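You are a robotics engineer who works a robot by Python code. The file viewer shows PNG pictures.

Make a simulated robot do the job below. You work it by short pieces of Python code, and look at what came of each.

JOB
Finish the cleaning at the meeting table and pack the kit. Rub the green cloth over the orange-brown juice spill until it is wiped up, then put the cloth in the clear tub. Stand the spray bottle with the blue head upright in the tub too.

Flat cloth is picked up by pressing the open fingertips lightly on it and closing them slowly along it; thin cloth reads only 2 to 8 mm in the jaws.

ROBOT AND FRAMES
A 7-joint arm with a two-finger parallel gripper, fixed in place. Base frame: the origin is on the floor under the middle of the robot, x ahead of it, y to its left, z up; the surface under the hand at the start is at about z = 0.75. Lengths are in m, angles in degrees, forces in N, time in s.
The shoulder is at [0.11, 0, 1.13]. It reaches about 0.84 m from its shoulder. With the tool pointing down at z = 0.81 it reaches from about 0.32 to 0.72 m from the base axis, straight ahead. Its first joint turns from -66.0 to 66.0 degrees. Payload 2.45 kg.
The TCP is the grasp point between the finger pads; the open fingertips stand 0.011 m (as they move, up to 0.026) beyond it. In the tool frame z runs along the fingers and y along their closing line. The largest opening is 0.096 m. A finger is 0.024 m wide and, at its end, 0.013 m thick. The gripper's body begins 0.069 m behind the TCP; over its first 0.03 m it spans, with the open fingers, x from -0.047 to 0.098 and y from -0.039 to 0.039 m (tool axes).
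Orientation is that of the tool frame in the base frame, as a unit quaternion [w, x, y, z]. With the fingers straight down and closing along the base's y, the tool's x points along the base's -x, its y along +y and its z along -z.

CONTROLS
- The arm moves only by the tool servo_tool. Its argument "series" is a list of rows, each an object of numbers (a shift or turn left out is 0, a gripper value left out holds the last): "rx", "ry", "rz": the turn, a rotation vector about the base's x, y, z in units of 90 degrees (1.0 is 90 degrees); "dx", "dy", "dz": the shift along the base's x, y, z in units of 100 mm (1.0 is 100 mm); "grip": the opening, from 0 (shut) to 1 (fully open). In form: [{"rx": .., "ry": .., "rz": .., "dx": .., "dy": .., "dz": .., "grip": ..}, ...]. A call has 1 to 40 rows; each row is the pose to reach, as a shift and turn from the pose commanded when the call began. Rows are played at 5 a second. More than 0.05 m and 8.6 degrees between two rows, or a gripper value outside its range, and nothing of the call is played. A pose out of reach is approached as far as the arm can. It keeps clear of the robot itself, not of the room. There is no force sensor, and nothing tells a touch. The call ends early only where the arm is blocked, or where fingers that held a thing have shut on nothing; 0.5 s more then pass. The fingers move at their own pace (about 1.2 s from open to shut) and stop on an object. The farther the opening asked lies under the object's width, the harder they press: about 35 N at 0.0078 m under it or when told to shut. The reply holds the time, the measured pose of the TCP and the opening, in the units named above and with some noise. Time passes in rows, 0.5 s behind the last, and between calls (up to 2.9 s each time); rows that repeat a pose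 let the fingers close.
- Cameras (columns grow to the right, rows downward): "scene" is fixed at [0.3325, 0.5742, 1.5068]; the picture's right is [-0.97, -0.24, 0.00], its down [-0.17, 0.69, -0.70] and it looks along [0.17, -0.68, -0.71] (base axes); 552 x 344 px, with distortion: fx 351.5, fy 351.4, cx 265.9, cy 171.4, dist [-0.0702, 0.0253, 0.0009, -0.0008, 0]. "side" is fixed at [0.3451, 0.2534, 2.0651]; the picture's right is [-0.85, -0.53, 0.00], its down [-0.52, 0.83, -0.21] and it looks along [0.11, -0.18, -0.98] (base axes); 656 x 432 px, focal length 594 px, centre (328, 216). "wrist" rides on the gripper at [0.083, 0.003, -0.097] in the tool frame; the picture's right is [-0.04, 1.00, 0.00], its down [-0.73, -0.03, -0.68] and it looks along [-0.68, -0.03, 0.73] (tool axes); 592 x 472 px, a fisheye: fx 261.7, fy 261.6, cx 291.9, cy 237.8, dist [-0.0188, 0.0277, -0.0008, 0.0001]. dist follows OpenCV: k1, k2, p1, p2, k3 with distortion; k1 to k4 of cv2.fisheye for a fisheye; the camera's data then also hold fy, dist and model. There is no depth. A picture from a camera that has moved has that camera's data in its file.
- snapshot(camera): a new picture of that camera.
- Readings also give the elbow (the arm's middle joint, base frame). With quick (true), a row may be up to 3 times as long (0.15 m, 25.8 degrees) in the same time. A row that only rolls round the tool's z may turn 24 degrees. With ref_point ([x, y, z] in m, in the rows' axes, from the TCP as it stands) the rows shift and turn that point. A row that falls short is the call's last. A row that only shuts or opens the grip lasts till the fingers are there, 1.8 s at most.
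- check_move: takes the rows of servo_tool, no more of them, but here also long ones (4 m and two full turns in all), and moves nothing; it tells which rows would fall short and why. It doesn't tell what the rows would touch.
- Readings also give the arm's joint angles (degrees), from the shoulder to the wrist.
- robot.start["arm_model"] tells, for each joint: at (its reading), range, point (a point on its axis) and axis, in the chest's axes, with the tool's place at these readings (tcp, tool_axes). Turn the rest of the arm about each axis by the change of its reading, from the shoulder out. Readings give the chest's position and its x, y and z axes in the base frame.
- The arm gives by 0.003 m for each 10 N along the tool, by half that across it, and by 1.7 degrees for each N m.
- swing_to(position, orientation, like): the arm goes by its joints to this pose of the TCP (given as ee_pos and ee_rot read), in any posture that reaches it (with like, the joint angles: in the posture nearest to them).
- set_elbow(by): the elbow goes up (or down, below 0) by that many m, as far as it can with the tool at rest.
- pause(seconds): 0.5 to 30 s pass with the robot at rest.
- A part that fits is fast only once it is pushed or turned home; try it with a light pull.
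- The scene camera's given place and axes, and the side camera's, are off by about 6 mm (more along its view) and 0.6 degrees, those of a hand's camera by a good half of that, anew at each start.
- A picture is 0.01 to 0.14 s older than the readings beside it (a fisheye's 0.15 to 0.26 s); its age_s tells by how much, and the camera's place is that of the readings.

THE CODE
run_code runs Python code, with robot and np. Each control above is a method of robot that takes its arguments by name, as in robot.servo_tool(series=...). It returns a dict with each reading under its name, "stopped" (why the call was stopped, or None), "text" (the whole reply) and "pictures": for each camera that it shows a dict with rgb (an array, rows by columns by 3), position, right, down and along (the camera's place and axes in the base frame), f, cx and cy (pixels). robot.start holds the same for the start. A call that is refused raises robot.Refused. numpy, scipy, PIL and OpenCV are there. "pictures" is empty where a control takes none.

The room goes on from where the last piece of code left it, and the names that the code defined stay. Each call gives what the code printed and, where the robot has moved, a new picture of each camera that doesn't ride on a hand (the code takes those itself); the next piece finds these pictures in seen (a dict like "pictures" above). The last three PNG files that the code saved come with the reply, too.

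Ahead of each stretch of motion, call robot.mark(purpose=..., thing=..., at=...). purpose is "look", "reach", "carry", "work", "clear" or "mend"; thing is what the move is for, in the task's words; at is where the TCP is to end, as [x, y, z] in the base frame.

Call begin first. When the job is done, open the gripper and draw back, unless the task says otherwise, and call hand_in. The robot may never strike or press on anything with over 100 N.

Request:
begin()

```text
The code runs in /workdir/runs/start0.
clock: 0.0
ee_pos: [0.35, -0.1449, 1.0806]
ee_rot: [0.0, 0.0, 1.0, -0.001]
gripper_width: 0.0959
joint angles: [29.5, -0.6, -1.6, 127.3, 0.0, 53.3, -31.1]
elbow: [0.1308, -0.0147, 1.4499]
chest position: [0.1106, 0.0008, 1.1306]
chest axes: [[1.0, 0.0, 0.0], [0.0, 1.0, 0.0], [0.0, 0.0, 1.0]]
at 0 s; pictures: scene, side
```

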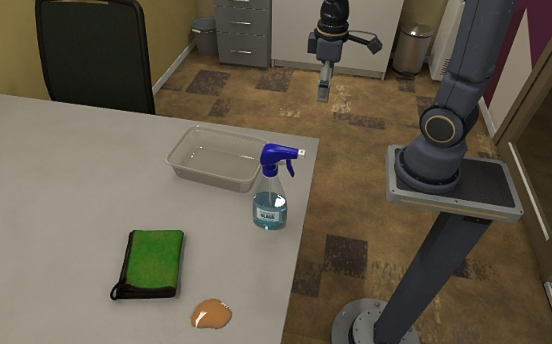

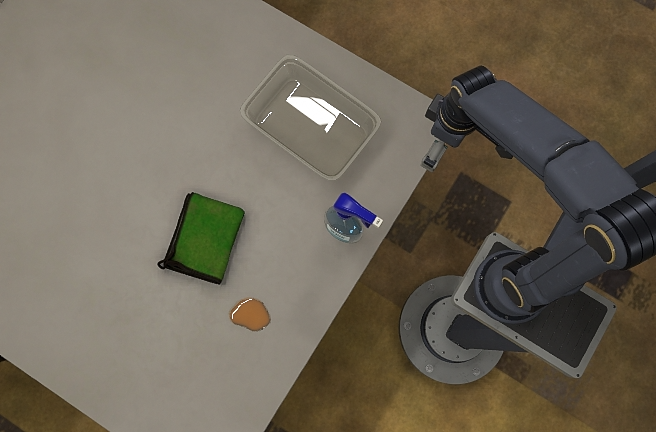

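```python
import cv2, json
from PIL import Image
s=robot.start
for k,v in s.items():
    if k!='pictures': print(k, v)
for c,p in s['pictures'].items():
    print(c,{k:v for k,v in p.items() if k!='rgb'})
w=robot.snapshot(camera='wrist')
print({k:v for k,v in w['pictures']['wrist'].items() if k!='rgb'})
def save(p,name,box=None,k=2):
    im=p['rgb'] if isinstance(p,dict) else p
    if box: im=im[box[1]:box[3],box[0]:box[2]]
    im=cv2.resize(np.asarray(im),None,fx=k,fy=k,interpolation=cv2.INTER_CUBIC)
    Image.fromarray(im).save(name)
save(s['pictures']['scene'],'a.png',(90,100,340,344),4)
save(s['pictures']['side'],'b.png',(140,40,420,350),4)
save(w['pictures']['wrist'],'c.png')
```

```text
stopped None
text clock: 0.0
ee_pos: [0.35, -0.1449, 1.0806]
ee_rot: [0.0, 0.0, 1.0, -0.001]
gripper_width: 0.0959
joint angles: [29.5, -0.6, -1.6, 127.3, 0.0, 53.3, -31.1]
elbow: [0.1308, -0.0147, 1.4499]
chest position: [0.1106, 0.0008, 1.1306]
chest axes: [[1.0, 0.0, 0.0], [0.0, 1.0, 0.0], [0.0, 0.0, 1.0]]
clock 0.0
ee_pos [0.35, -0.1449, 1.0806]
ee_rot [0.0, 0.0, 1.0, -0.001]
gripper_width 0.0959
joint angles [29.5, -0.6, -1.6, 127.3, 0.0, 53.3, -31.1]
elbow [0.1308, -0.0147, 1.4499]
chest position [0.1106, 0.0008, 1.1306]
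chest axes [[1.0, 0.0, 0.0], [0.0, 1.0, 0.0], [0.0, 0.0, 1.0]]
arm_model {'at': [29.5, -0.63, -1.59, 127.29, -0.03, 53.34, -31.08], 'range': [[-64.0, 64.0], [-84.0, 118.0], [-147.0, 147.0], [2.0, 147.0], [-164.0, 164.0], [-115.0, 115.0], [-172.0, 172.0]], 'point': [[0.0, 0.0, -0.116], [0.0, 0.0, 0.0], [-0.0009, 0.0005, 0.0967], [0.0207, -0.0126, 0.3227], [0.1003, -0.0606, 0.2881], [0.2394, -0.1444, 0.1673], [0.2394, -0.1444, 0.1023]], 'axis': [[0.0, 0.0, -1.0], [0.4924, 0.8704, 0.0], [-0.0096, 0.0054, 0.9999], [0.5163, 0.8564, 0.0003], [0.6871, -0.414, -0.5971], [0.5161, 0.8565, -0.0001], [0.0, 0.0, -1.0]], 'slides': [False, False, False, False, False, False, False], 'tcp': [0.2394, -0.1444, -0.0493], 'tool_axes': [[-1.0, -0.0001, 0.0], [-0.0001, 1.0, 0.0], [0.0, 0.0, -1.0]]}
scene {'position': array([0.3325, 0.5742, 1.5068]), 'right': array([-0.9714, -0.2375,  0.    ]), 'down': array([-0.169 ,  0.6913, -0.7025]), 'along': array([ 0.1668, -0.6824, -0.7117]), 'f': 351.5, 'cx': 265.9, 'cy': 171.4, 'fy': 351.4, 'dist': array([-0.0702,  0.0253,  0.0009, -0.0008,  0.    ]), 'model': 'radial', 'age_s': 0.047}
wrist {'position': array([ 0.2671, -0.1416,  1.1778]), 'right': array([ 3.820e-02,  9.993e-01, -3.000e-04]), 'down': array([ 0.7325, -0.0278,  0.6801]), 'along': array([ 0.6797, -0.0262, -0.7331]), 'f': 261.7, 'cx': 291.9, 'cy': 237.8, 'fy': 261.6, 'dist': array([-0.0188,  0.0277, -0.0008,  0.0001]), 'model': 'fisheye', 'age_s': 0.179}
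side {'position': array([0.3451, 0.2534, 2.0651]), 'right': array([-0.8468, -0.5319,  0.    ]), 'down': array([-0.5203,  0.8285, -0.2072]), 'along': array([ 0.1102, -0.1755, -0.9783]), 'f': 593.5, 'cx': 328.0, 'cy': 216.0, 'age_s': 0.044}
{'position': array([ 0.2671, -0.1416,  1.1778]), 'right': array([ 3.820e-02,  9.993e-01, -3.000e-04]), 'down': array([ 0.7325, -0.0278,  0.6801]), 'along': array([ 0.6797, -0.0262, -0.7331]), 'f': 261.7, 'cx': 291.9, 'cy': 237.8, 'fy': 261.6, 'dist': array([-0.0188,  0.0277, -0.0008,  0.0001]), 'model': 'fisheye', 'age_s': 0.179}
at 0 s; pictures: a.png, b.png, c.png
```

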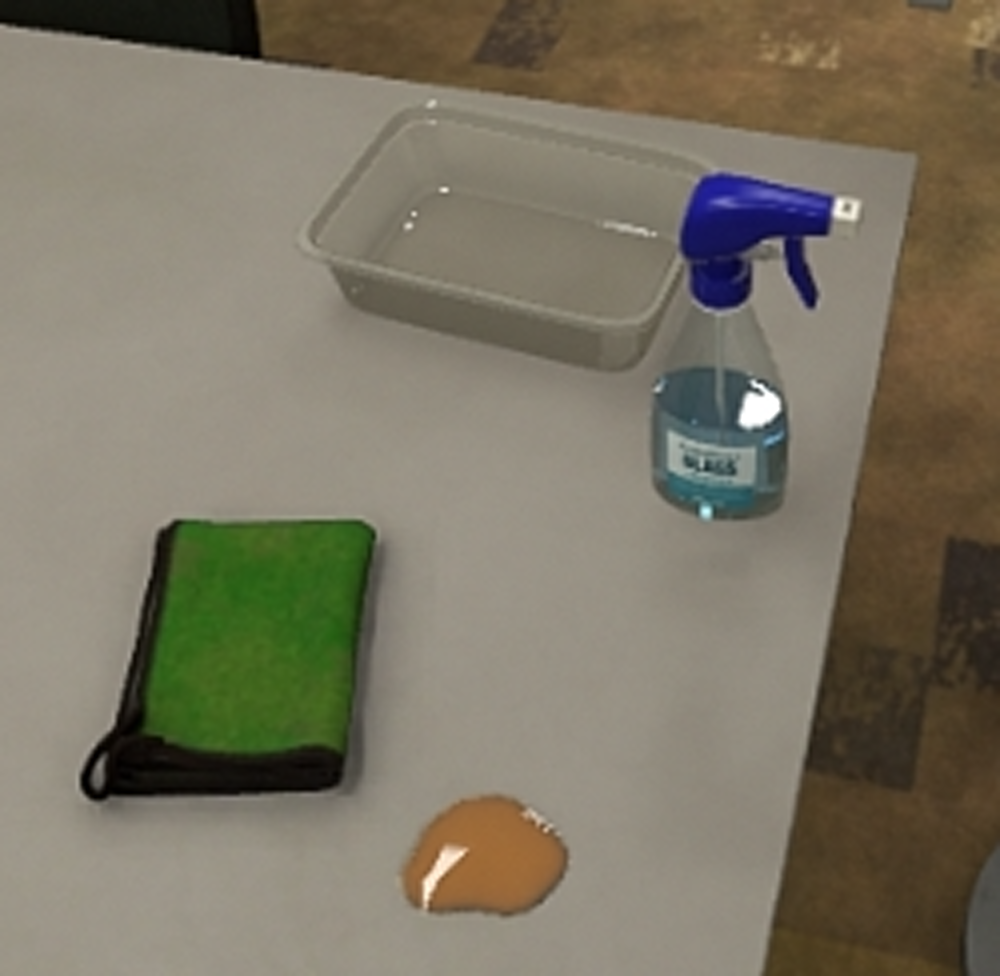

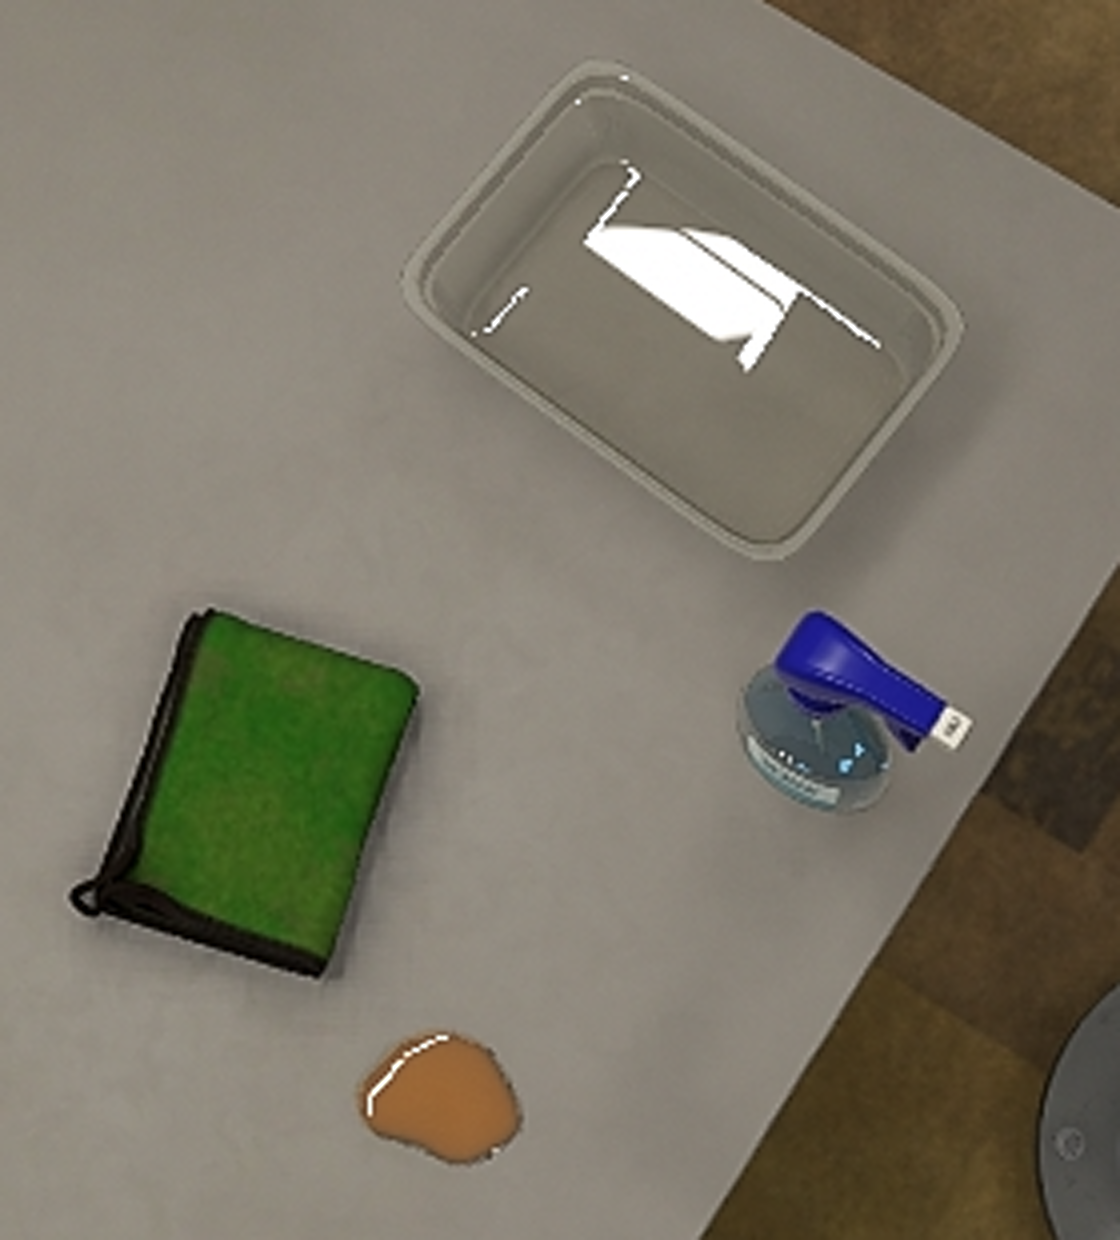

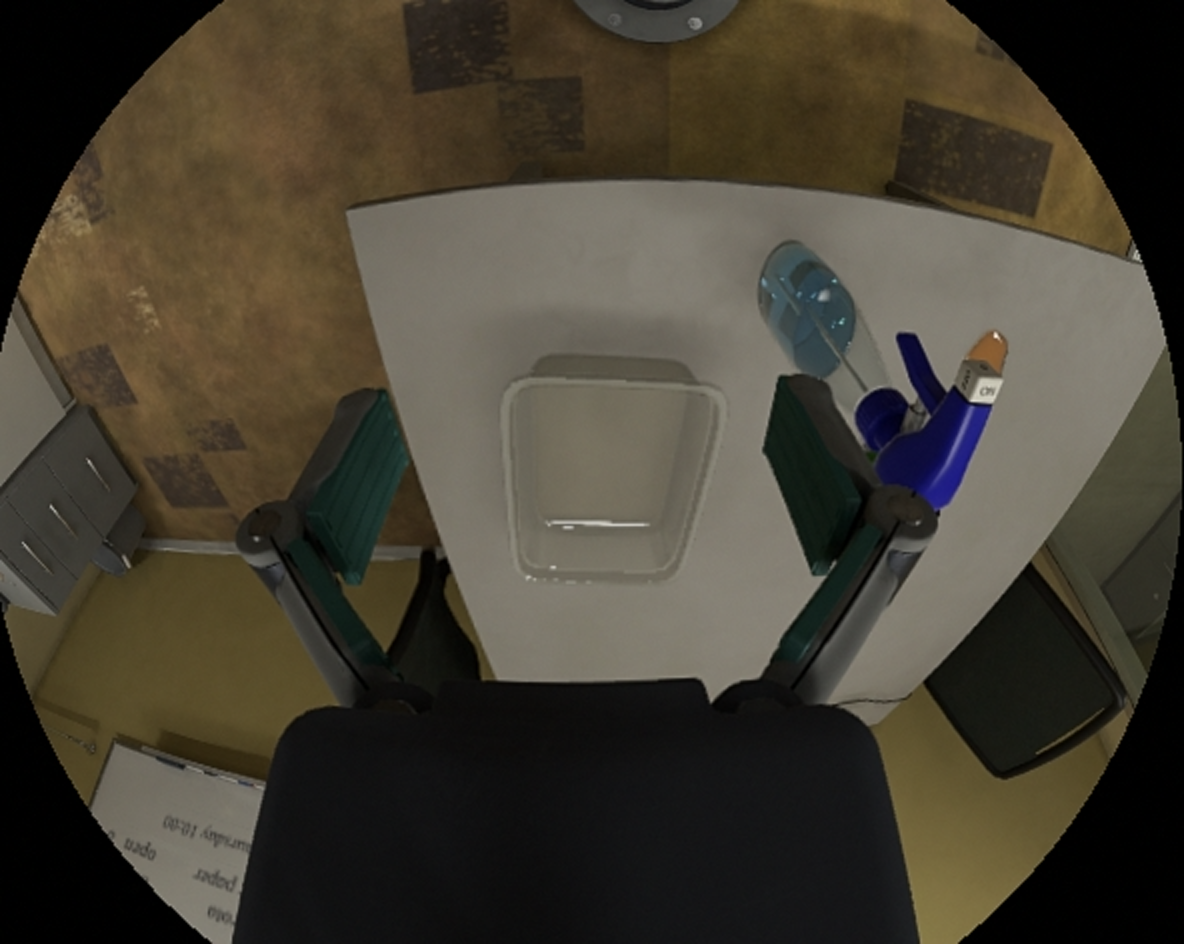

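```python
from scipy.spatial.transform import Rotation as Rot
P0=dict(s['pictures']); P0['wrist']=w['pictures']['wrist']
def Kof(p): return np.array([[p['f'],0,p['cx']],[0,p.get('fy',p['f']),p['cy']],[0,0,1.]])
def ray(p,uv):
    uv=np.array(uv,float).reshape(1,1,2); K=Kof(p)
    if p.get('model')=='fisheye': n=cv2.fisheye.undistortPoints(uv,K,np.array(p['dist'],float))[0,0]
    elif 'dist' in p: n=cv2.undistortPoints(uv,K,np.array(p['dist'],float))[0,0]
    else: n=np.array([(uv[0,0,0]-p['cx'])/p['f'],(uv[0,0,1]-p['cy'])/p['f']])
    d=n[0]*np.array(p['right'])+n[1]*np.array(p['down'])+np.array(p['along'])
    return np.array(p['position']),d/np.linalg.norm(d)
def onz(p,uv,z):
    o,d=ray(p,uv); return o+d*(z-o[2])/d[2]
def proj(p,X):
    X=np.atleast_2d(X)-np.array(p['position'])
    c=np.stack([X@np.array(p['right']),X@np.array(p['down']),X@np.array(p['along'])],1); K=Kof(p)
    if p.get('model')=='fisheye': return cv2.fisheye.projectPoints(c.reshape(-1,1,3),np.zeros(3),np.zeros(3),K,np.array(p['dist'],float))[0].reshape(-1,2)
    return cv2.projectPoints(c,np.zeros(3),np.zeros(3),K,np.array(p.get('dist',np.zeros(5)),float))[0].reshape(-1,2)
def tri(*obs):
    A=np.zeros((3,3));b=np.zeros(3);rs=[]
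    for p,uv in obs:
        o,d=ray(p,uv);M=np.eye(3)-np.outer(d,d);A+=M;b+=M@o;rs.append((o,M))
    X=np.linalg.solve(A,b)
    return X.round(4),[round(float(np.linalg.norm(M@(X-o))),4) for o,M in rs]
np.set_printoptions(precision=4,suppress=True)
A=lambda x,y:(P0['scene'],(90+(x+.5)/4-.5,100+(y+.5)/4-.5))
B=lambda x,y:(P0['side'],(140+(x+.5)/4-.5,40+(y+.5)/4-.5))
C=lambda x,y:(P0['wrist'],((x+.5)/2-.5,(y+.5)/2-.5))
print('table corner',tri(A(917,154),C(348,211)))
print('nozzle',tri(A(847,207),B(952,725),C(986,390)))
print('spill',tri(A(486,857),B(441,1097)))
print('cloth corners')
print(tri(A(372,525),B(417,682)));print(tri(A(178,522),B(213,611)));print(tri(A(340,755),B(325,968)));print('loop',tri(A(95,795),B(75,900)))
print('tub');print(tri(A(300,245),B(403,285),C(675,578)));print(tri(A(420,103),B(592,62),C(520,578)));print(tri(A(640,328),B(775,558),C(722,393)));print(tri(B(962,322),C(508,383)))
for uv in [(403,875),(490,797),(568,855),(510,914),(425,910)]: print('spill',onz(*A(*uv),0.75))
for uv in [(360,1100),(440,1032),(520,1110),(465,1163),(400,1140)]: print('spill',onz(*B(*uv),0.75))
print('trigger tip',tri(A(813,305),B(912,748),C(905,335)))
print('neck', tri(A(720,285),C(882,418)))
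```

```text
table corner (array([ 0.3634, -0.3571,  0.7355]), [0.0127, 0.0127])
nozzle (array([0.3811, 0.0308, 1.0176]), [0.0084, 0.0053, 0.011])
spill (array([0.5248, 0.2947, 0.7346]), [0.0012, 0.0012])
cloth corners
(array([0.6665, 0.1085, 0.7468]), [0.0037, 0.0037])
(array([0.7898, 0.1373, 0.7478]), [0.0055, 0.0055])
(array([0.6147, 0.2703, 0.7657]), [0.0031, 0.0031])
loop (array([0.7627, 0.3135, 0.7243]), [0.0006, 0.0006])
tub
(array([ 0.7794, -0.0601,  0.8167]), [0.0055, 0.0094, 0.0092])
(array([ 0.7647, -0.2379,  0.8145]), [0.0012, 0.0022, 0.0012])
(array([ 0.5198, -0.0395,  0.8163]), [0.0076, 0.0068, 0.0095])
(array([ 0.5038, -0.2181,  0.8058]), [0.003, 0.003])
spill [0.5624 0.321  0.75  ]
spill [0.5316 0.2675 0.75  ]
spill [0.4791 0.2886 0.75  ]
spill [0.4993 0.3266 0.75  ]
spill [0.5439 0.3357 0.75  ]
spill [0.5582 0.3188 0.75  ]
spill [0.5416 0.2647 0.75  ]
spill [0.4811 0.2767 0.75  ]
spill [0.4908 0.3164 0.75  ]
spill [0.5277 0.325  0.75  ]
trigger tip (array([0.3948, 0.0326, 0.9414]), [0.0083, 0.0037, 0.01])
neck (array([0.4499, 0.0362, 0.9444]), [0.007, 0.007])
at 0 s; pictures: none, as the robot has not moved
```

```python
from scipy.interpolate import CubicSpline, PchipInterpolator
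from scipy.spatial.transform import Slerp
R0=Rot.from_quat([0,1,0,0])
def ori(yaw,lean=0): return Rot.from_euler('z',yaw,degrees=True)*Rot.from_euler('y',-lean,degrees=True)*R0
def q2R(q): return Rot.from_quat([q[1],q[2],q[3],q[0]])
cmd={'p':np.array(s['ee_pos']),'R':q2R(s['ee_rot']),'g':1.0}
def mkrows(poses):
    rows=[]
    for p,R,g in poses:
        d=(np.array(p)-cmd['p'])*10; r=(R*cmd['R'].inv()).as_rotvec(degrees=True)/90
        row=dict(dx=float(d[0]),dy=float(d[1]),dz=float(d[2]),rx=float(r[0]),ry=float(r[1]),rz=float(r[2]))
        if g is not None: row['grip']=float(g)
        rows.append(row)
    return rows
def path(pts,R1=None,n=None,g=None,step=0.03,rspan=(0,1),p0=None,Rs=None):
    p0=cmd['p'] if p0 is None else np.array(p0); Rs=cmd['R'] if Rs is None else Rs
    R1=Rs if R1 is None else R1
    P=np.array([p0]+[np.array(q,float) for q in pts]); L=np.r_[0,np.cumsum(np.linalg.norm(np.diff(P,axis=0),axis=1))]
    f=PchipInterpolator(L/L[-1],P)
    ang=np.degrees((R1*Rs.inv()).magnitude())
    if n is None: n=int(max(2,np.ceil(L[-1]/step),np.ceil(ang/5/(rspan[1]-rspan[0]))))
    t=np.arange(1,n+1)/n; u=0.4*t+0.6*(0.5-0.5*np.cos(np.pi*t))
    sl=Slerp([0,1],Rot.concatenate([Rs,R1]))
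    out=[]
    for x in u:
        x=min(x,1.0)
        out.append((f(x),sl(float(np.clip((x-rspan[0])/(rspan[1]-rspan[0]),0,1))),None if g is None else cmd['g']+(g-cmd['g'])*x))
    return out
log=[]
def go(poses):
    r=robot.servo_tool(series=mkrows(poses))
    print(r['text'])
    if r['stopped']:
        print('STOPPED',r['stopped']); cmd['p']=np.array(r['ee_pos']); cmd['R']=q2R(r['ee_rot'])
    else:
        cmd['p']=np.array(poses[-1][0]); cmd['R']=poses[-1][1]
    for _,_,g in poses:
        if g is not None: cmd['g']=g
    print('cmd',cmd['p'],'err',np.array(r['ee_pos'])-cmd['p'],(q2R(r['ee_rot'])*cmd['R'].inv()).as_rotvec(degrees=True))
    log.append(r); return r
def chk(poses): print(robot.check_move(series=mkrows(poses))['text'])
Rc=ori(15,11); print(Rc.as_matrix())
for n_,uv in [('a',(417,682)),('b',(200,611)),('c',(325,972)),('d',(100,910))]: print(n_,onz(*B(*uv),0.765))
for n_,uv in [('a',(374,522)),('b',(165,522)),('c',(342,755)),('d',(112,745))]: print(n_,onz(*A(*uv),0.765))
pre=np.array([0.69,0.205,0.765])-Rc.apply([0,0,0.115]); print(pre)
pp=path([(0.52,-0.02,1.08),(0.63,0.14,1.0),pre],Rc)
for p,_,_ in pp: print(p)
chk(pp+[(np.array([0.70,0.208,0.755]),Rc,None)])
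```

```text
[[-0.9482 -0.2588  0.1843]
 [-0.2541  0.9659  0.0494]
 [-0.1908  0.     -0.9816]]
a [0.6586 0.1092 0.765 ]
b [0.7852 0.1402 0.765 ]
c [0.6107 0.2709 0.765 ]
d [0.7347 0.3086 0.765 ]
a [0.6618 0.1181 0.765 ]
b [0.793  0.1511 0.765 ]
c [0.6169 0.2707 0.765 ]
d [0.7469 0.298  0.765 ]
[0.6688 0.1993 0.8779]
[ 0.3633 -0.1376  1.0806]
[ 0.3805 -0.1278  1.0806]
[ 0.4011 -0.1152  1.0806]
[ 0.4245 -0.0999  1.0805]
[ 0.4498 -0.0818  1.0804]
[ 0.476  -0.0611  1.0803]
[ 0.502  -0.0379  1.0801]
[ 0.5269 -0.0125  1.0796]
[0.5511 0.0176 1.0732]
[0.5741 0.0508 1.0603]
[0.5951 0.0837 1.0429]
[0.6131 0.1132 1.0232]
[0.6278 0.1366 1.0034]
[0.6394 0.1542 0.9827]
[0.649  0.1687 0.9588]
[0.6566 0.1802 0.9344]
[0.6622 0.1888 0.9119]
[0.6662 0.1951 0.8927]
[0.6688 0.1993 0.8779]
every row is in reach
at 0 s; pictures: scene, side
```

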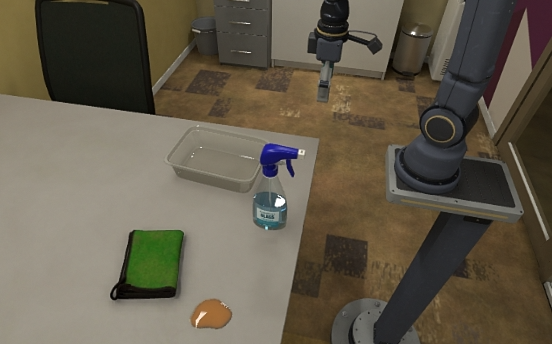

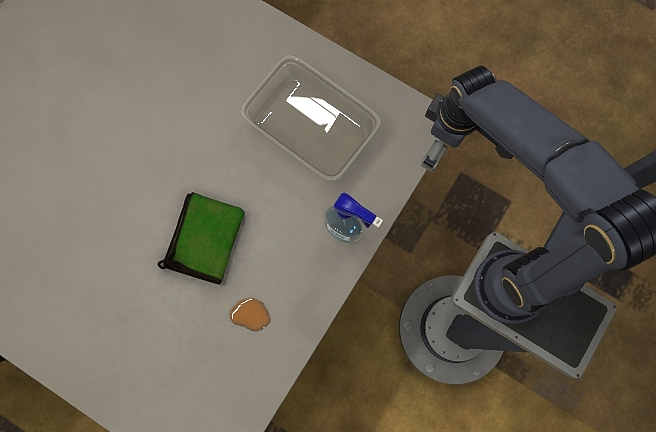

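```python
robot.mark(purpose='reach',thing='green cloth',at=[0.697,0.208,0.77])
pre=np.array([0.697,0.208,0.77])-Rc.apply([0,0,0.09])
r=go(path([(0.53,-0.03,1.08),(0.645,0.14,1.0),pre],Rc))
P1=dict(r['pictures']); P1['wrist']=robot.snapshot(camera='wrist')['pictures']['wrist']
print(P1.keys())
save(P1['wrist'],'c.png')
```

```text
clock: 4.5
ee_pos: [0.6797, 0.2045, 0.8585]
ee_rot: [0.095, -0.132, 0.987, 0.014]
gripper_width: 0.0959
joint angles: [-16.4, 68.0, 7.6, 58.9, -11.2, 42.7, 11.1]
elbow: [0.4072, 0.0906, 1.2259]
joints allow a turn about the tool's z of: [190.0, -200.0]
chest position: [0.1106, 0.0008, 1.1306]
chest axes: [[1.0, 0.0, 0.0], [0.0, 1.0, 0.0], [0.0, 0.0, 1.0]]
cmd [0.6804 0.2036 0.8583] err [-0.0007  0.0009  0.0002] [0.1453 0.0234 0.249 ]
dict_keys(['wrist'])
at 4 s; pictures: scene, side, c.png
```

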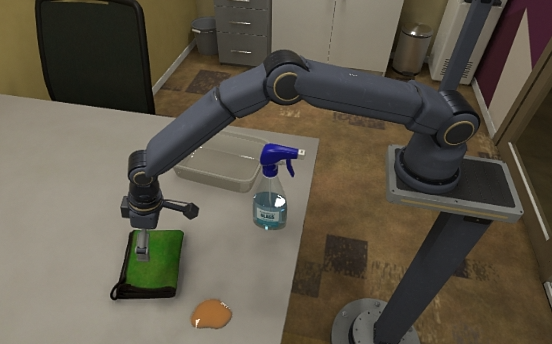

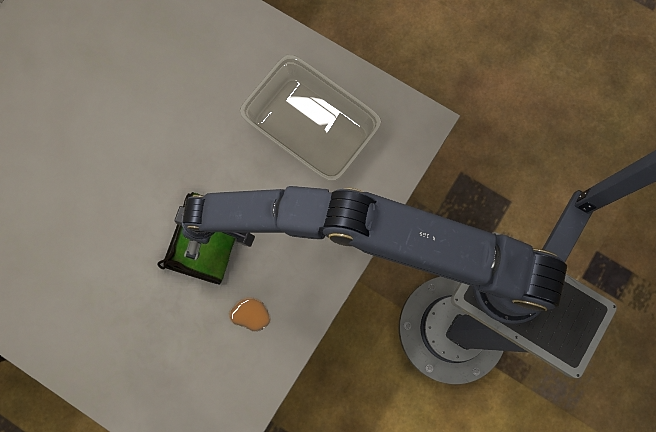

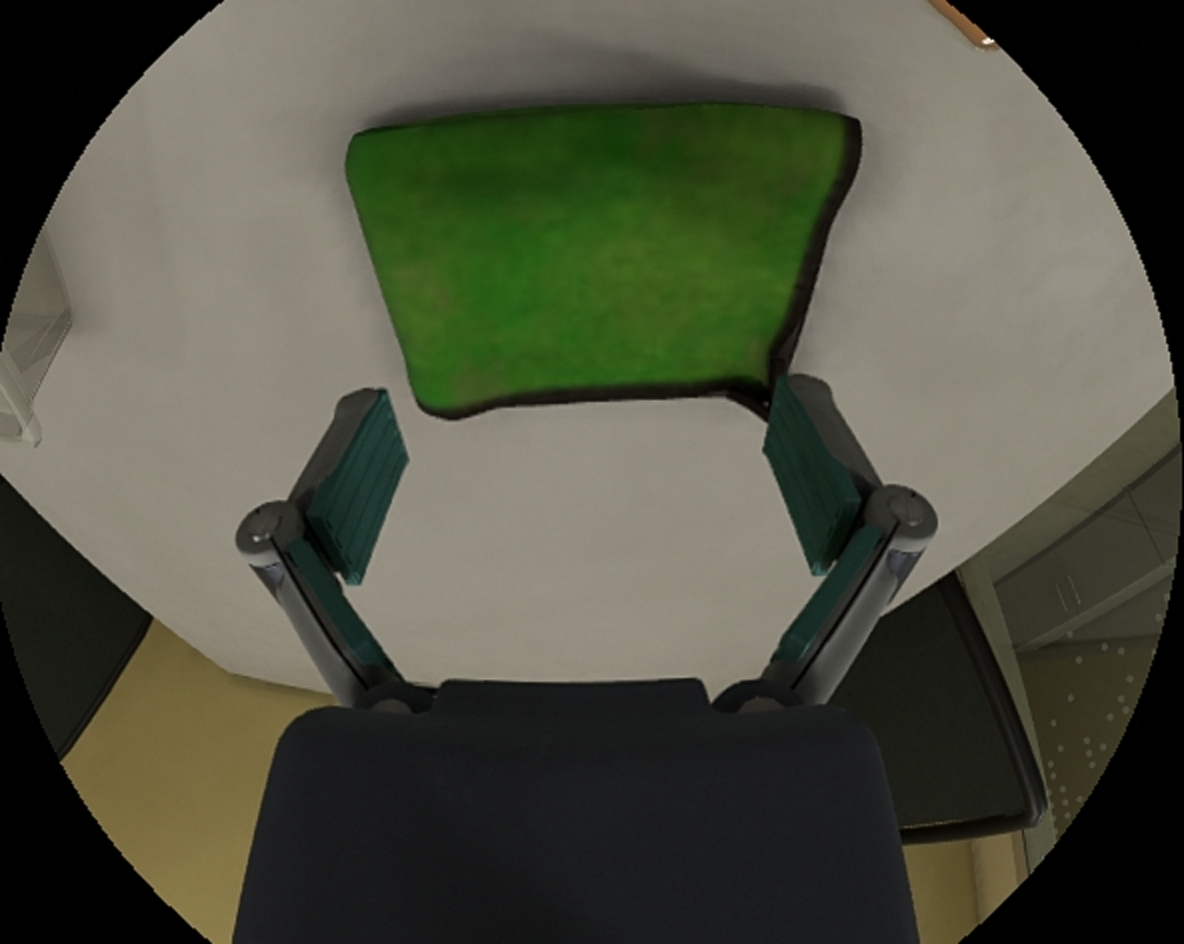

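```python
P1.update(seen); r1=r
def avg(cam,n=6):
    ps=[robot.snapshot(camera=cam)['pictures'][cam] for _ in range(n)]
    p=dict(ps[-1]); p['rgb']=np.mean([q['rgb'].astype(float) for q in ps],0).round().astype(np.uint8); return p
def gam(im,g=0.6): return (255*(np.asarray(im)/255.)**g).astype(np.uint8)
save(gam(P0['scene']['rgb']),'a.png',(100,215,200,315),10)
save(gam(P1['scene']['rgb']),'b.png',(100,140,220,310),6)
save(gam(P1['side']['rgb']),'c.png',(150,180,270,295),8)
print({k:v for k,v in P1['wrist'].items() if k!='rgb'})
D=lambda x,y:(P1['wrist'],((x+.5)/2-.5,(y+.5)/2-.5))
for z in (0.75,0.765,0.78):
    print(z,[onz(*D(*uv),z)[:2] for uv in [(350,137),(425,415),(860,120),(775,405)]])
```

```text
{'position': array([0.584 , 0.1805, 0.9367]), 'right': array([-0.2226,  0.9749,  0.0095]), 'down': array([0.5769, 0.1239, 0.8073]), 'along': array([ 0.7858,  0.1852, -0.5901]), 'f': 261.7, 'cx': 291.9, 'cy': 237.8, 'fy': 261.6, 'dist': array([-0.0188,  0.0277, -0.0008,  0.0001]), 'model': 'fisheye', 'age_s': 0.161}
0.75 [array([0.6483, 0.1103]), array([0.7964, 0.1432]), array([0.5978, 0.2882]), array([0.7481, 0.3247])]
0.765 [array([0.6431, 0.116 ]), array([0.7793, 0.1462]), array([0.5967, 0.2796]), array([0.7349, 0.3132])]
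0.78 [array([0.638 , 0.1216]), array([0.7623, 0.1492]), array([0.5956, 0.2709]), array([0.7217, 0.3016])]
at 4 s; pictures: a.png, b.png, c.png
```

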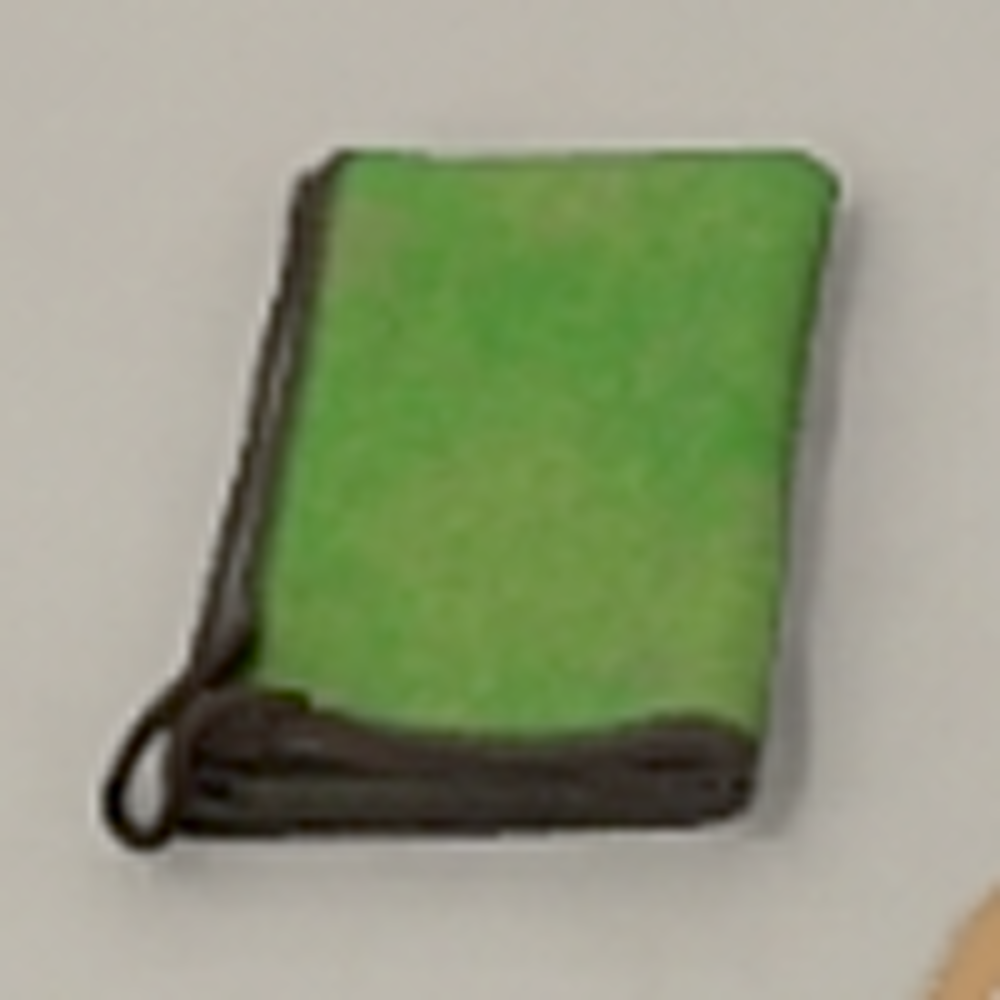

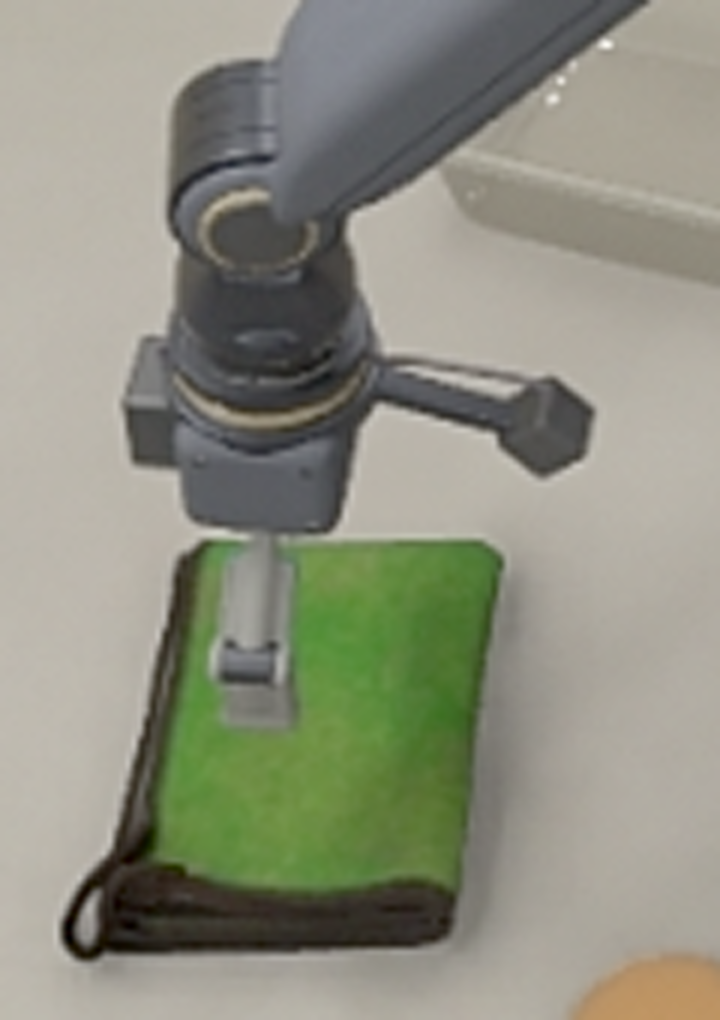

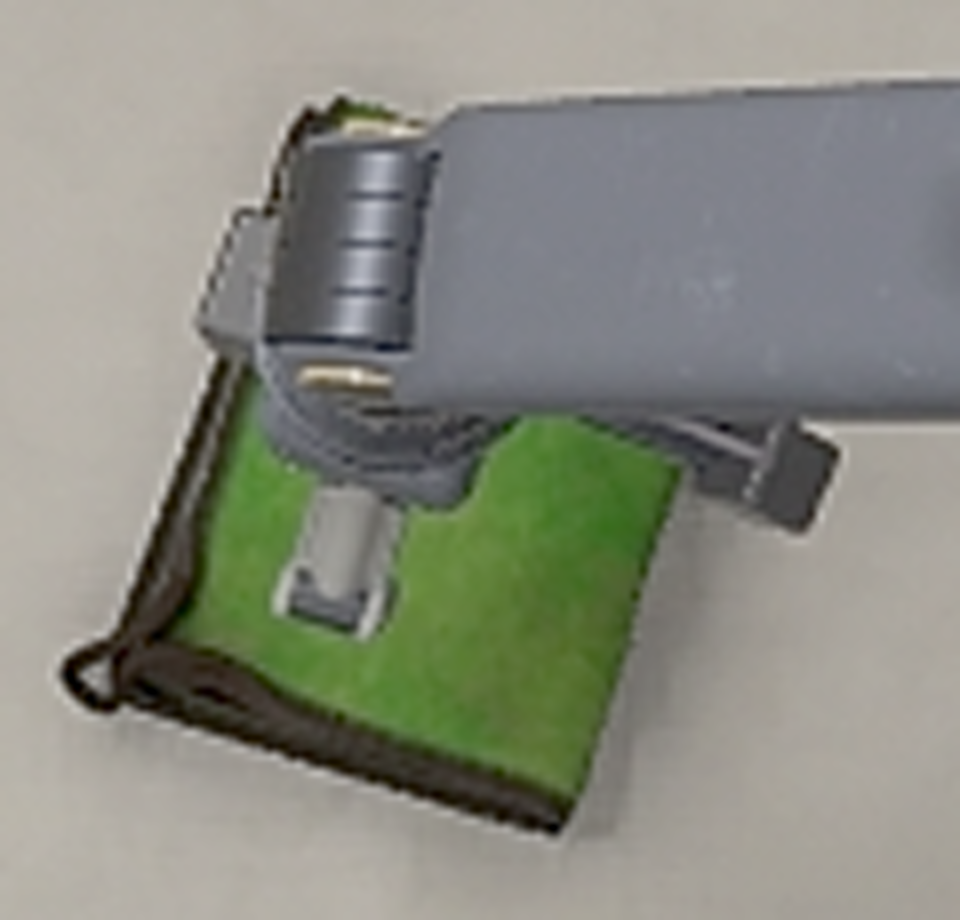

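```python
am=s['arm_model']; chest=np.array(s['chest position'])
def fk(q):
    T=np.eye(4); out=[]
    for i in range(7):
        p=np.array(am['point'][i]); a=np.array(am['axis'][i])
        out.append((T[:3,:3]@p+T[:3,3]+chest,T[:3,:3]@a))
        M=np.eye(4); M[:3,:3]=Rot.from_rotvec(a*np.radians(q[i]-am['at'][i])).as_matrix(); M[:3,3]=p-M[:3,:3]@p
        T=T@M
    return out,T[:3,:3]@np.array(am['tcp'])+T[:3,3]+chest
J,t=fk(r1['joint angles']); print(t,r1['ee_pos'])
P1['scene']=avg('scene'); P1['side']=avg('side')
def overlay(p,segs,name,box,k,g=0.7):
    im=cv2.resize(gam(p['rgb'],g)[box[1]:box[3],box[0]:box[2]],None,fx=k,fy=k,interpolation=cv2.INTER_CUBIC)
    for sg in segs:
        uv=(proj(p,np.array(sg,float))-np.array(box[:2])+.5)*k-.5
        uv=np.round(uv).astype(np.int32)
        if len(uv)>1: cv2.polylines(im,[uv],False,(255,0,0),1)
        if len(uv)<10:
            for u in uv: cv2.circle(im,tuple(int(x) for x in u),2,(255,255,0),-1)
    Image.fromarray(im).save(name)
Rm=q2R(r1['ee_rot']); pm=np.array(r1['ee_pos'])
segs=[[J[i][0]+J[i][1]*d for d in (-0.04,0,0.04)] for i in (1,3,5)]
segs+=[[pm+Rm.apply(v) for v in [(-.012,.061,.011),(.012,.061,.011),(.012,.048,.011),(-.012,.048,.011)]],[P1['wrist']['position']]]
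overlay(P1['scene'],segs,'a.png',(100,40,500,300),4)
overlay(P1['side'],segs,'b.png',(150,100,580,340),4)
overlay(P1['wrist'],[[pm+Rm.apply(v) for v in [(-.012,sg*.061,.011),(.012,sg*.061,.011),(.012,sg*.048,.011),(-.012,sg*.048,.011)]] for sg in (1,-1)],'c.png',(100,150,490,370),4)
```

```text
[0.6807 0.2052 0.8587] [0.6797, 0.2045, 0.8585]
at 4 s; pictures: a.png, b.png, c.png
```

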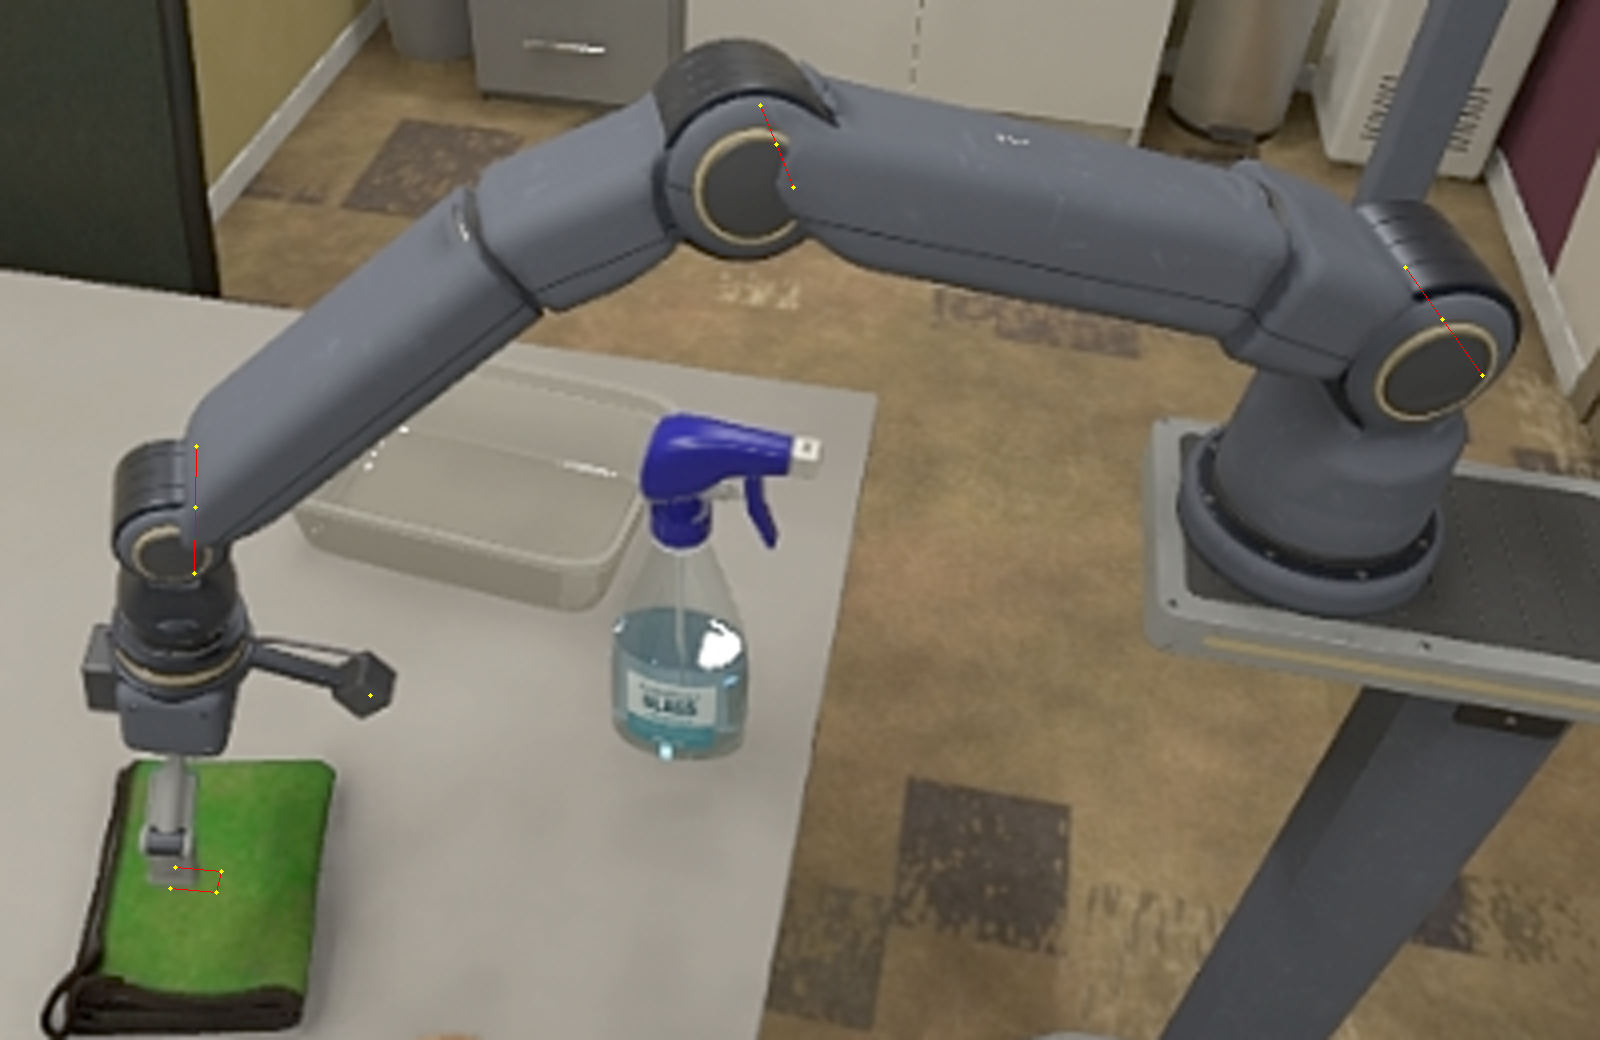

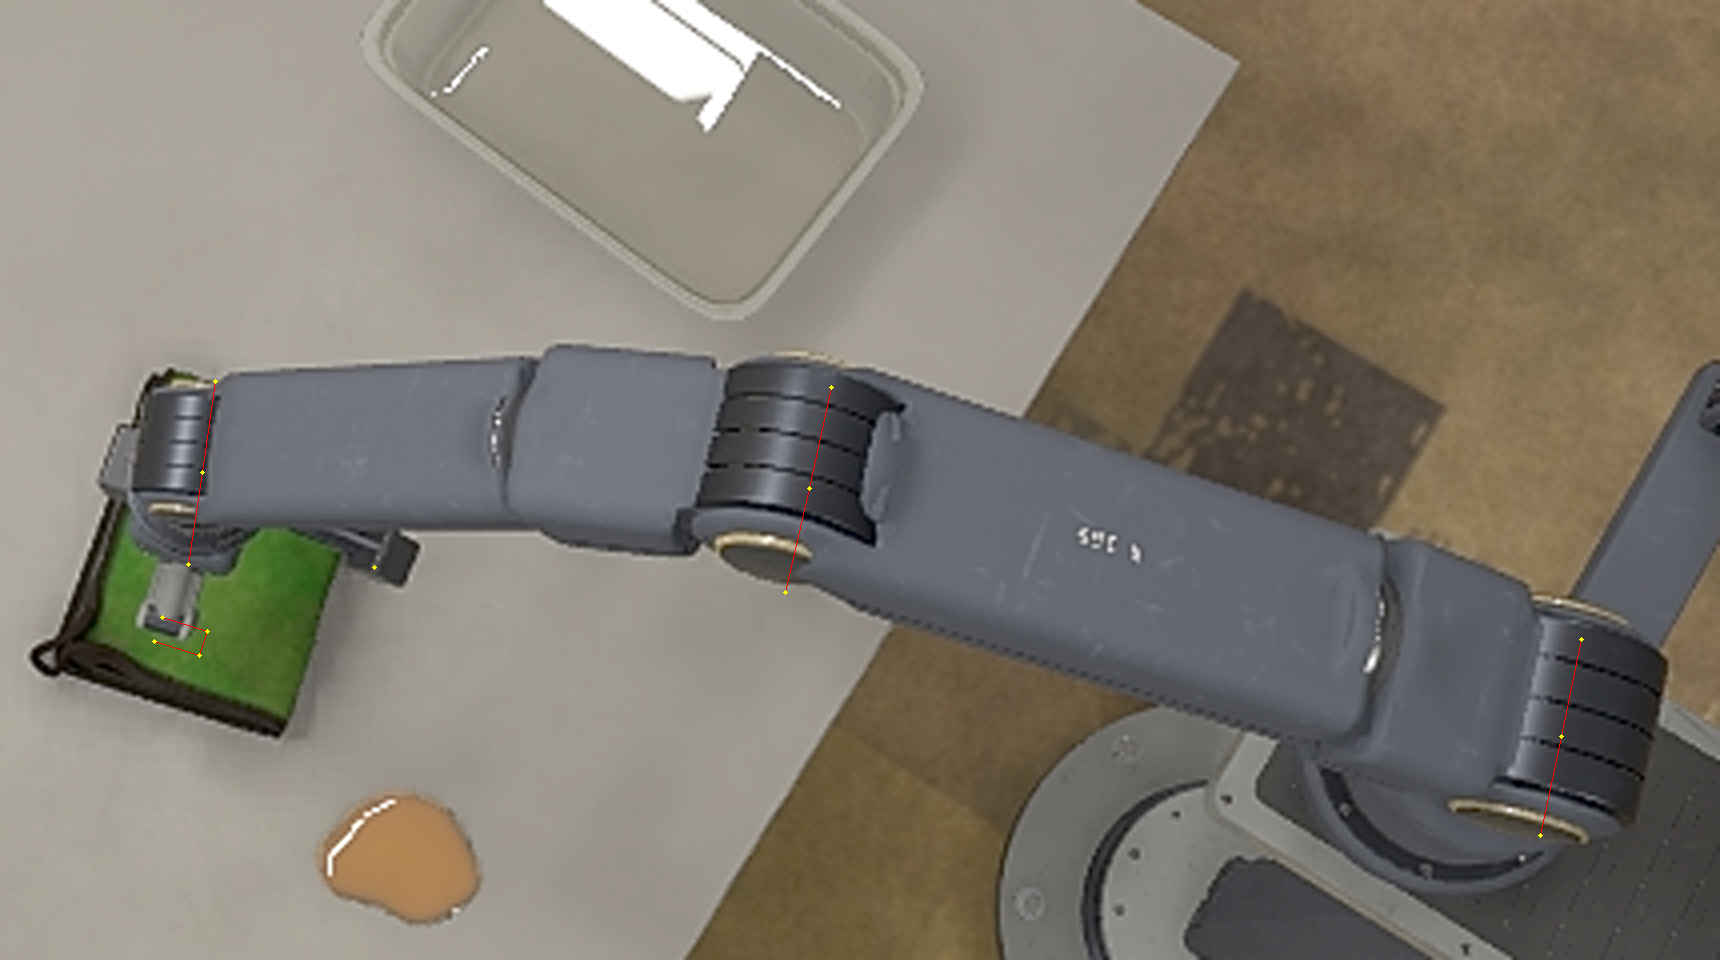

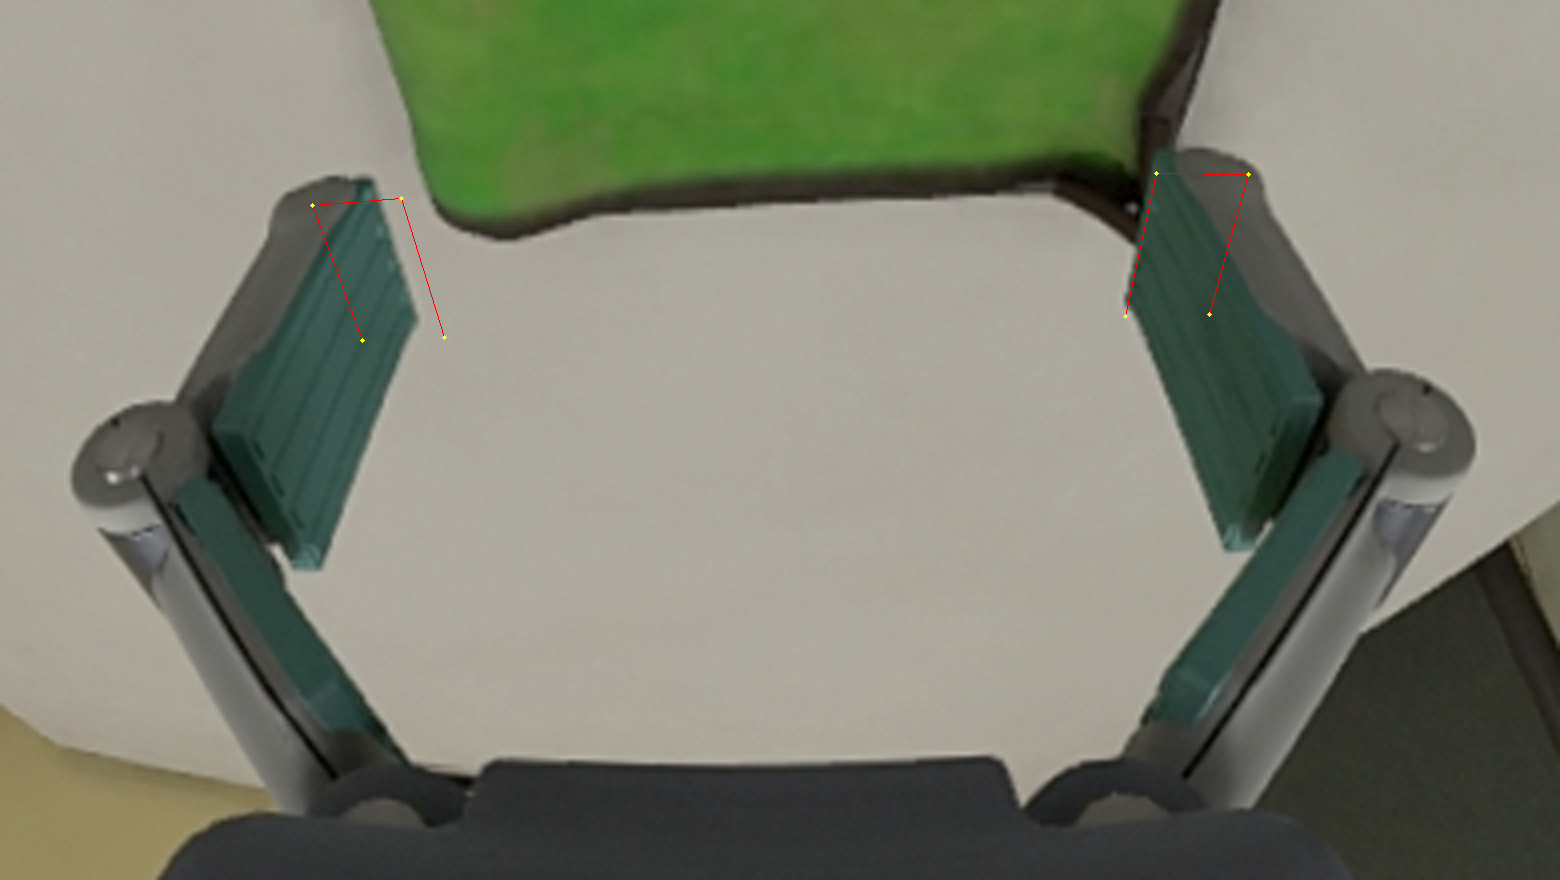

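```python
from scipy.optimize import least_squares
def px(box,k): return lambda x,y:(box[0]+(x+.5)/k-.5,box[1]+(y+.5)/k-.5)
a1=px((100,40),4); b1=px((150,100),4); c1=px((100,150),4); a0=px((90,100),4); b0=px((140,40),4); c2=px((0,0),2); a10=px((100,215),10)
for P in (P0,P1):
    for k in P: P[k]['name']=k
def corr(p,x):
    i={'scene':0,'side':6,'wrist':12}[p['name']]
    M=np.stack([p['right'],p['down'],p['along']],1); q=dict(p)
    q['position']=np.array(p['position'])+M@x[i:i+3]
    M2=M@Rot.from_rotvec(x[i+3:i+6]).as_matrix(); q['right'],q['down'],q['along']=M2.T
    return q
sc,sd,w0,w1=P1['scene'],P1['side'],P0['wrist'],P1['wrist']
free={ 'corner':([(sc,a1(877,395),.6),(sd,b1(1239,63),.6),(w0,c2(348,211),.6)],True),
 'nozzle':([(sc,a0(847,207),.6),(sd,b0(952,725),.6),(w0,c2(987,391),.8)],False),
 'trig':([(sc,a0(813,305),1),(sd,b0(912,748),1.5),(w0,c2(905,335),1.5)],False),
 'spill':([(sc,a0(486,857),.7),(sd,b0(443,1097),.7)],True),
 'neck':([(sc,a0(720,283),1.5),(w0,c2(884,420),2)],False),
 'ca':([(sc,a10(825,165),1.5),(sd,b0(415,680),1.5),(w1,c2(351,139),4)],False),
 'cb':([(sc,a10(340,153),1),(sd,b0(212,611),1),(w1,c2(428,415),3)],False),
 'cc':([(sc,a10(755,770),2),(sd,b0(323,975),1),(w1,c2(859,120),3)],False),
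 'cd':([(sc,a10(250,685),1),(sd,b0(131,874),1),(w1,c2(768,385),3)],False),
}
names=list(free)
def res(x,verbose=False):
    out=list(x[:18]/np.array(([.005,.005,.009]+[np.radians(.5)]*3)*2+[.003,.003,.004]+[np.radians(.3)]*3))
    zt=x[18]; out.append((zt-.75)/.01)
    d=x[19:22]; fx,fz=x[22:24]; out+=[(fx-.0115)/.001,(fz-.011)/.001]
    def ob(p,uv,sg,X,n=''):
        e=proj(corr(p,x),X)[0]-np.array(uv); out.extend(e/sg)
        if verbose: print(n,p['name'],e.round(1),X)
    for (i,ua,ub),dd in zip([(1,(1436,371),(1519,821)),(3,(750,186),(763,558)),(5,(171,554),(180,517))],d):
        X=J[i][0]+J[i][1]*dd; ob(sc,a1(*ua),.8,X,i); ob(sd,b1(*ub),.8,X,i)
    ob(sc,a1(173,885),1,pm+Rm.apply([0,.060,.009]),'tip')
    for v,uv in [((fx,-.048,fz),(372,179)),((-fx,-.048,fz),(418,320)),((fx,.048,fz),(1157,151)),((-fx,.048,fz),(1125,299))]:
        ob(w1,c1(*uv),1,pm+Rm.apply(v),'pad')
    for j,n in enumerate(names):
        X=x[24+3*j:27+3*j]
        for p,uv,sg in free[n][0]: ob(p,uv,sg,X,n)
        if free[n][1]: out.append((X[2]-zt)/.001)
    return np.array(out)
x0=np.r_[np.zeros(18),.75,.045,.045,.03,.0115,.011,np.concatenate([tri(*[(p,uv) for p,uv,_ in free[n][0]])[0] for n in names])]
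sol=least_squares(res,x0,x_scale=0.01); xc=sol.x
res(xc,True); sdv=np.sqrt(np.diag(np.linalg.inv(sol.jac.T@sol.jac)))
print(xc[:24],sdv[:24],sol.cost)
```

```text
1 scene [-0.1  0. ] [0.0987 0.0411 1.1306]
1 side [-0.2 -0.1] [0.0987 0.0411 1.1306]
3 scene [ 0.6 -0.2] [0.3943 0.1258 1.2303]
3 side [1.3 0.3] [0.3943 0.1258 1.2303]
5 scene [-0.5  0.5] [0.6277 0.2209 1.0703]
5 side [ 0.1 -0.4] [0.6277 0.2209 1.0703]
tip scene [-0.2 -0.4] [0.6656 0.2629 0.8498]
pad wrist [ 0.4 -0. ] [0.6833 0.1558 0.8454]
pad wrist [0.2 0.2] [0.7054 0.1618 0.8499]
pad wrist [-0.2  0.2] [0.658  0.2484 0.8456]
pad wrist [-0.  0.] [0.6802 0.2544 0.8501]
corner scene [-0.   0.2] [ 0.3524 -0.3428  0.7516]
corner side [ 0.1 -0. ] [ 0.3524 -0.3428  0.7516]
corner wrist [-0.  0.] [ 0.3524 -0.3428  0.7516]
nozzle scene [ 0.1 -0.1] [0.3727 0.0312 1.0194]
nozzle side [-0.1  0. ] [0.3727 0.0312 1.0194]
nozzle wrist [-0.1  0. ] [0.3727 0.0312 1.0194]
trig scene [-0.2  0.2] [0.3867 0.0334 0.9435]
trig side [ 0. -1.] [0.3867 0.0334 0.9435]
trig wrist [ 0.5 -0.4] [0.3867 0.0334 0.9435]
spill scene [ 0.1 -0.1] [0.5089 0.3022 0.7515]
spill side [-0.2  0.1] [0.5089 0.3022 0.7515]
neck scene [-0.4 -0.3] [0.441  0.0331 0.95  ]
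neck wrist [ 0.2 -0.5] [0.441  0.0331 0.95  ]
ca scene [0.2 0.3] [0.6506 0.1177 0.7602]
ca side [0.  0.2] [0.6506 0.1177 0.7602]
ca wrist [-0.6  0.8] [0.6506 0.1177 0.7602]
cb scene [ 0.4 -0.6] [0.7667 0.1506 0.7763]
cb side [-1.3  0.8] [0.7667 0.1506 0.7763]
cb wrist [-3.  -2.4] [0.7667 0.1506 0.7763]
cc scene [-0.1  1.2] [0.6004 0.281  0.7659]
cc side [-0.2 -0.6] [0.6004 0.281  0.7659]
cc wrist [ 0.9 -1.1] [0.6004 0.281  0.7659]
cd scene [-0.1  0. ] [0.715  0.2929 0.7811]
cd side [0.2 0.4] [0.715  0.2929 0.7811]
cd wrist [-1.1  0.8] [0.715  0.2929 0.7811]
[ 0.0073  0.0007 -0.0098 -0.0013  0.0105  0.0076  0.0102  0.002  -0.0041
 -0.0074 -0.0043 -0.0058  0.0019  0.0021  0.0053  0.0006  0.0004 -0.0008
  0.7515  0.042   0.0364  0.0301  0.0117  0.0109] [0.0023 0.0028 0.0018 0.0039 0.0032 0.0029 0.0028 0.0038 0.0025 0.0032
 0.0026 0.0034 0.0007 0.0009 0.0009 0.0045 0.0045 0.0031 0.0046 0.002
 0.0019 0.0018 0.0003 0.0009] 13.357947818803249
at 4 s; pictures: none, as the robot has not moved
```

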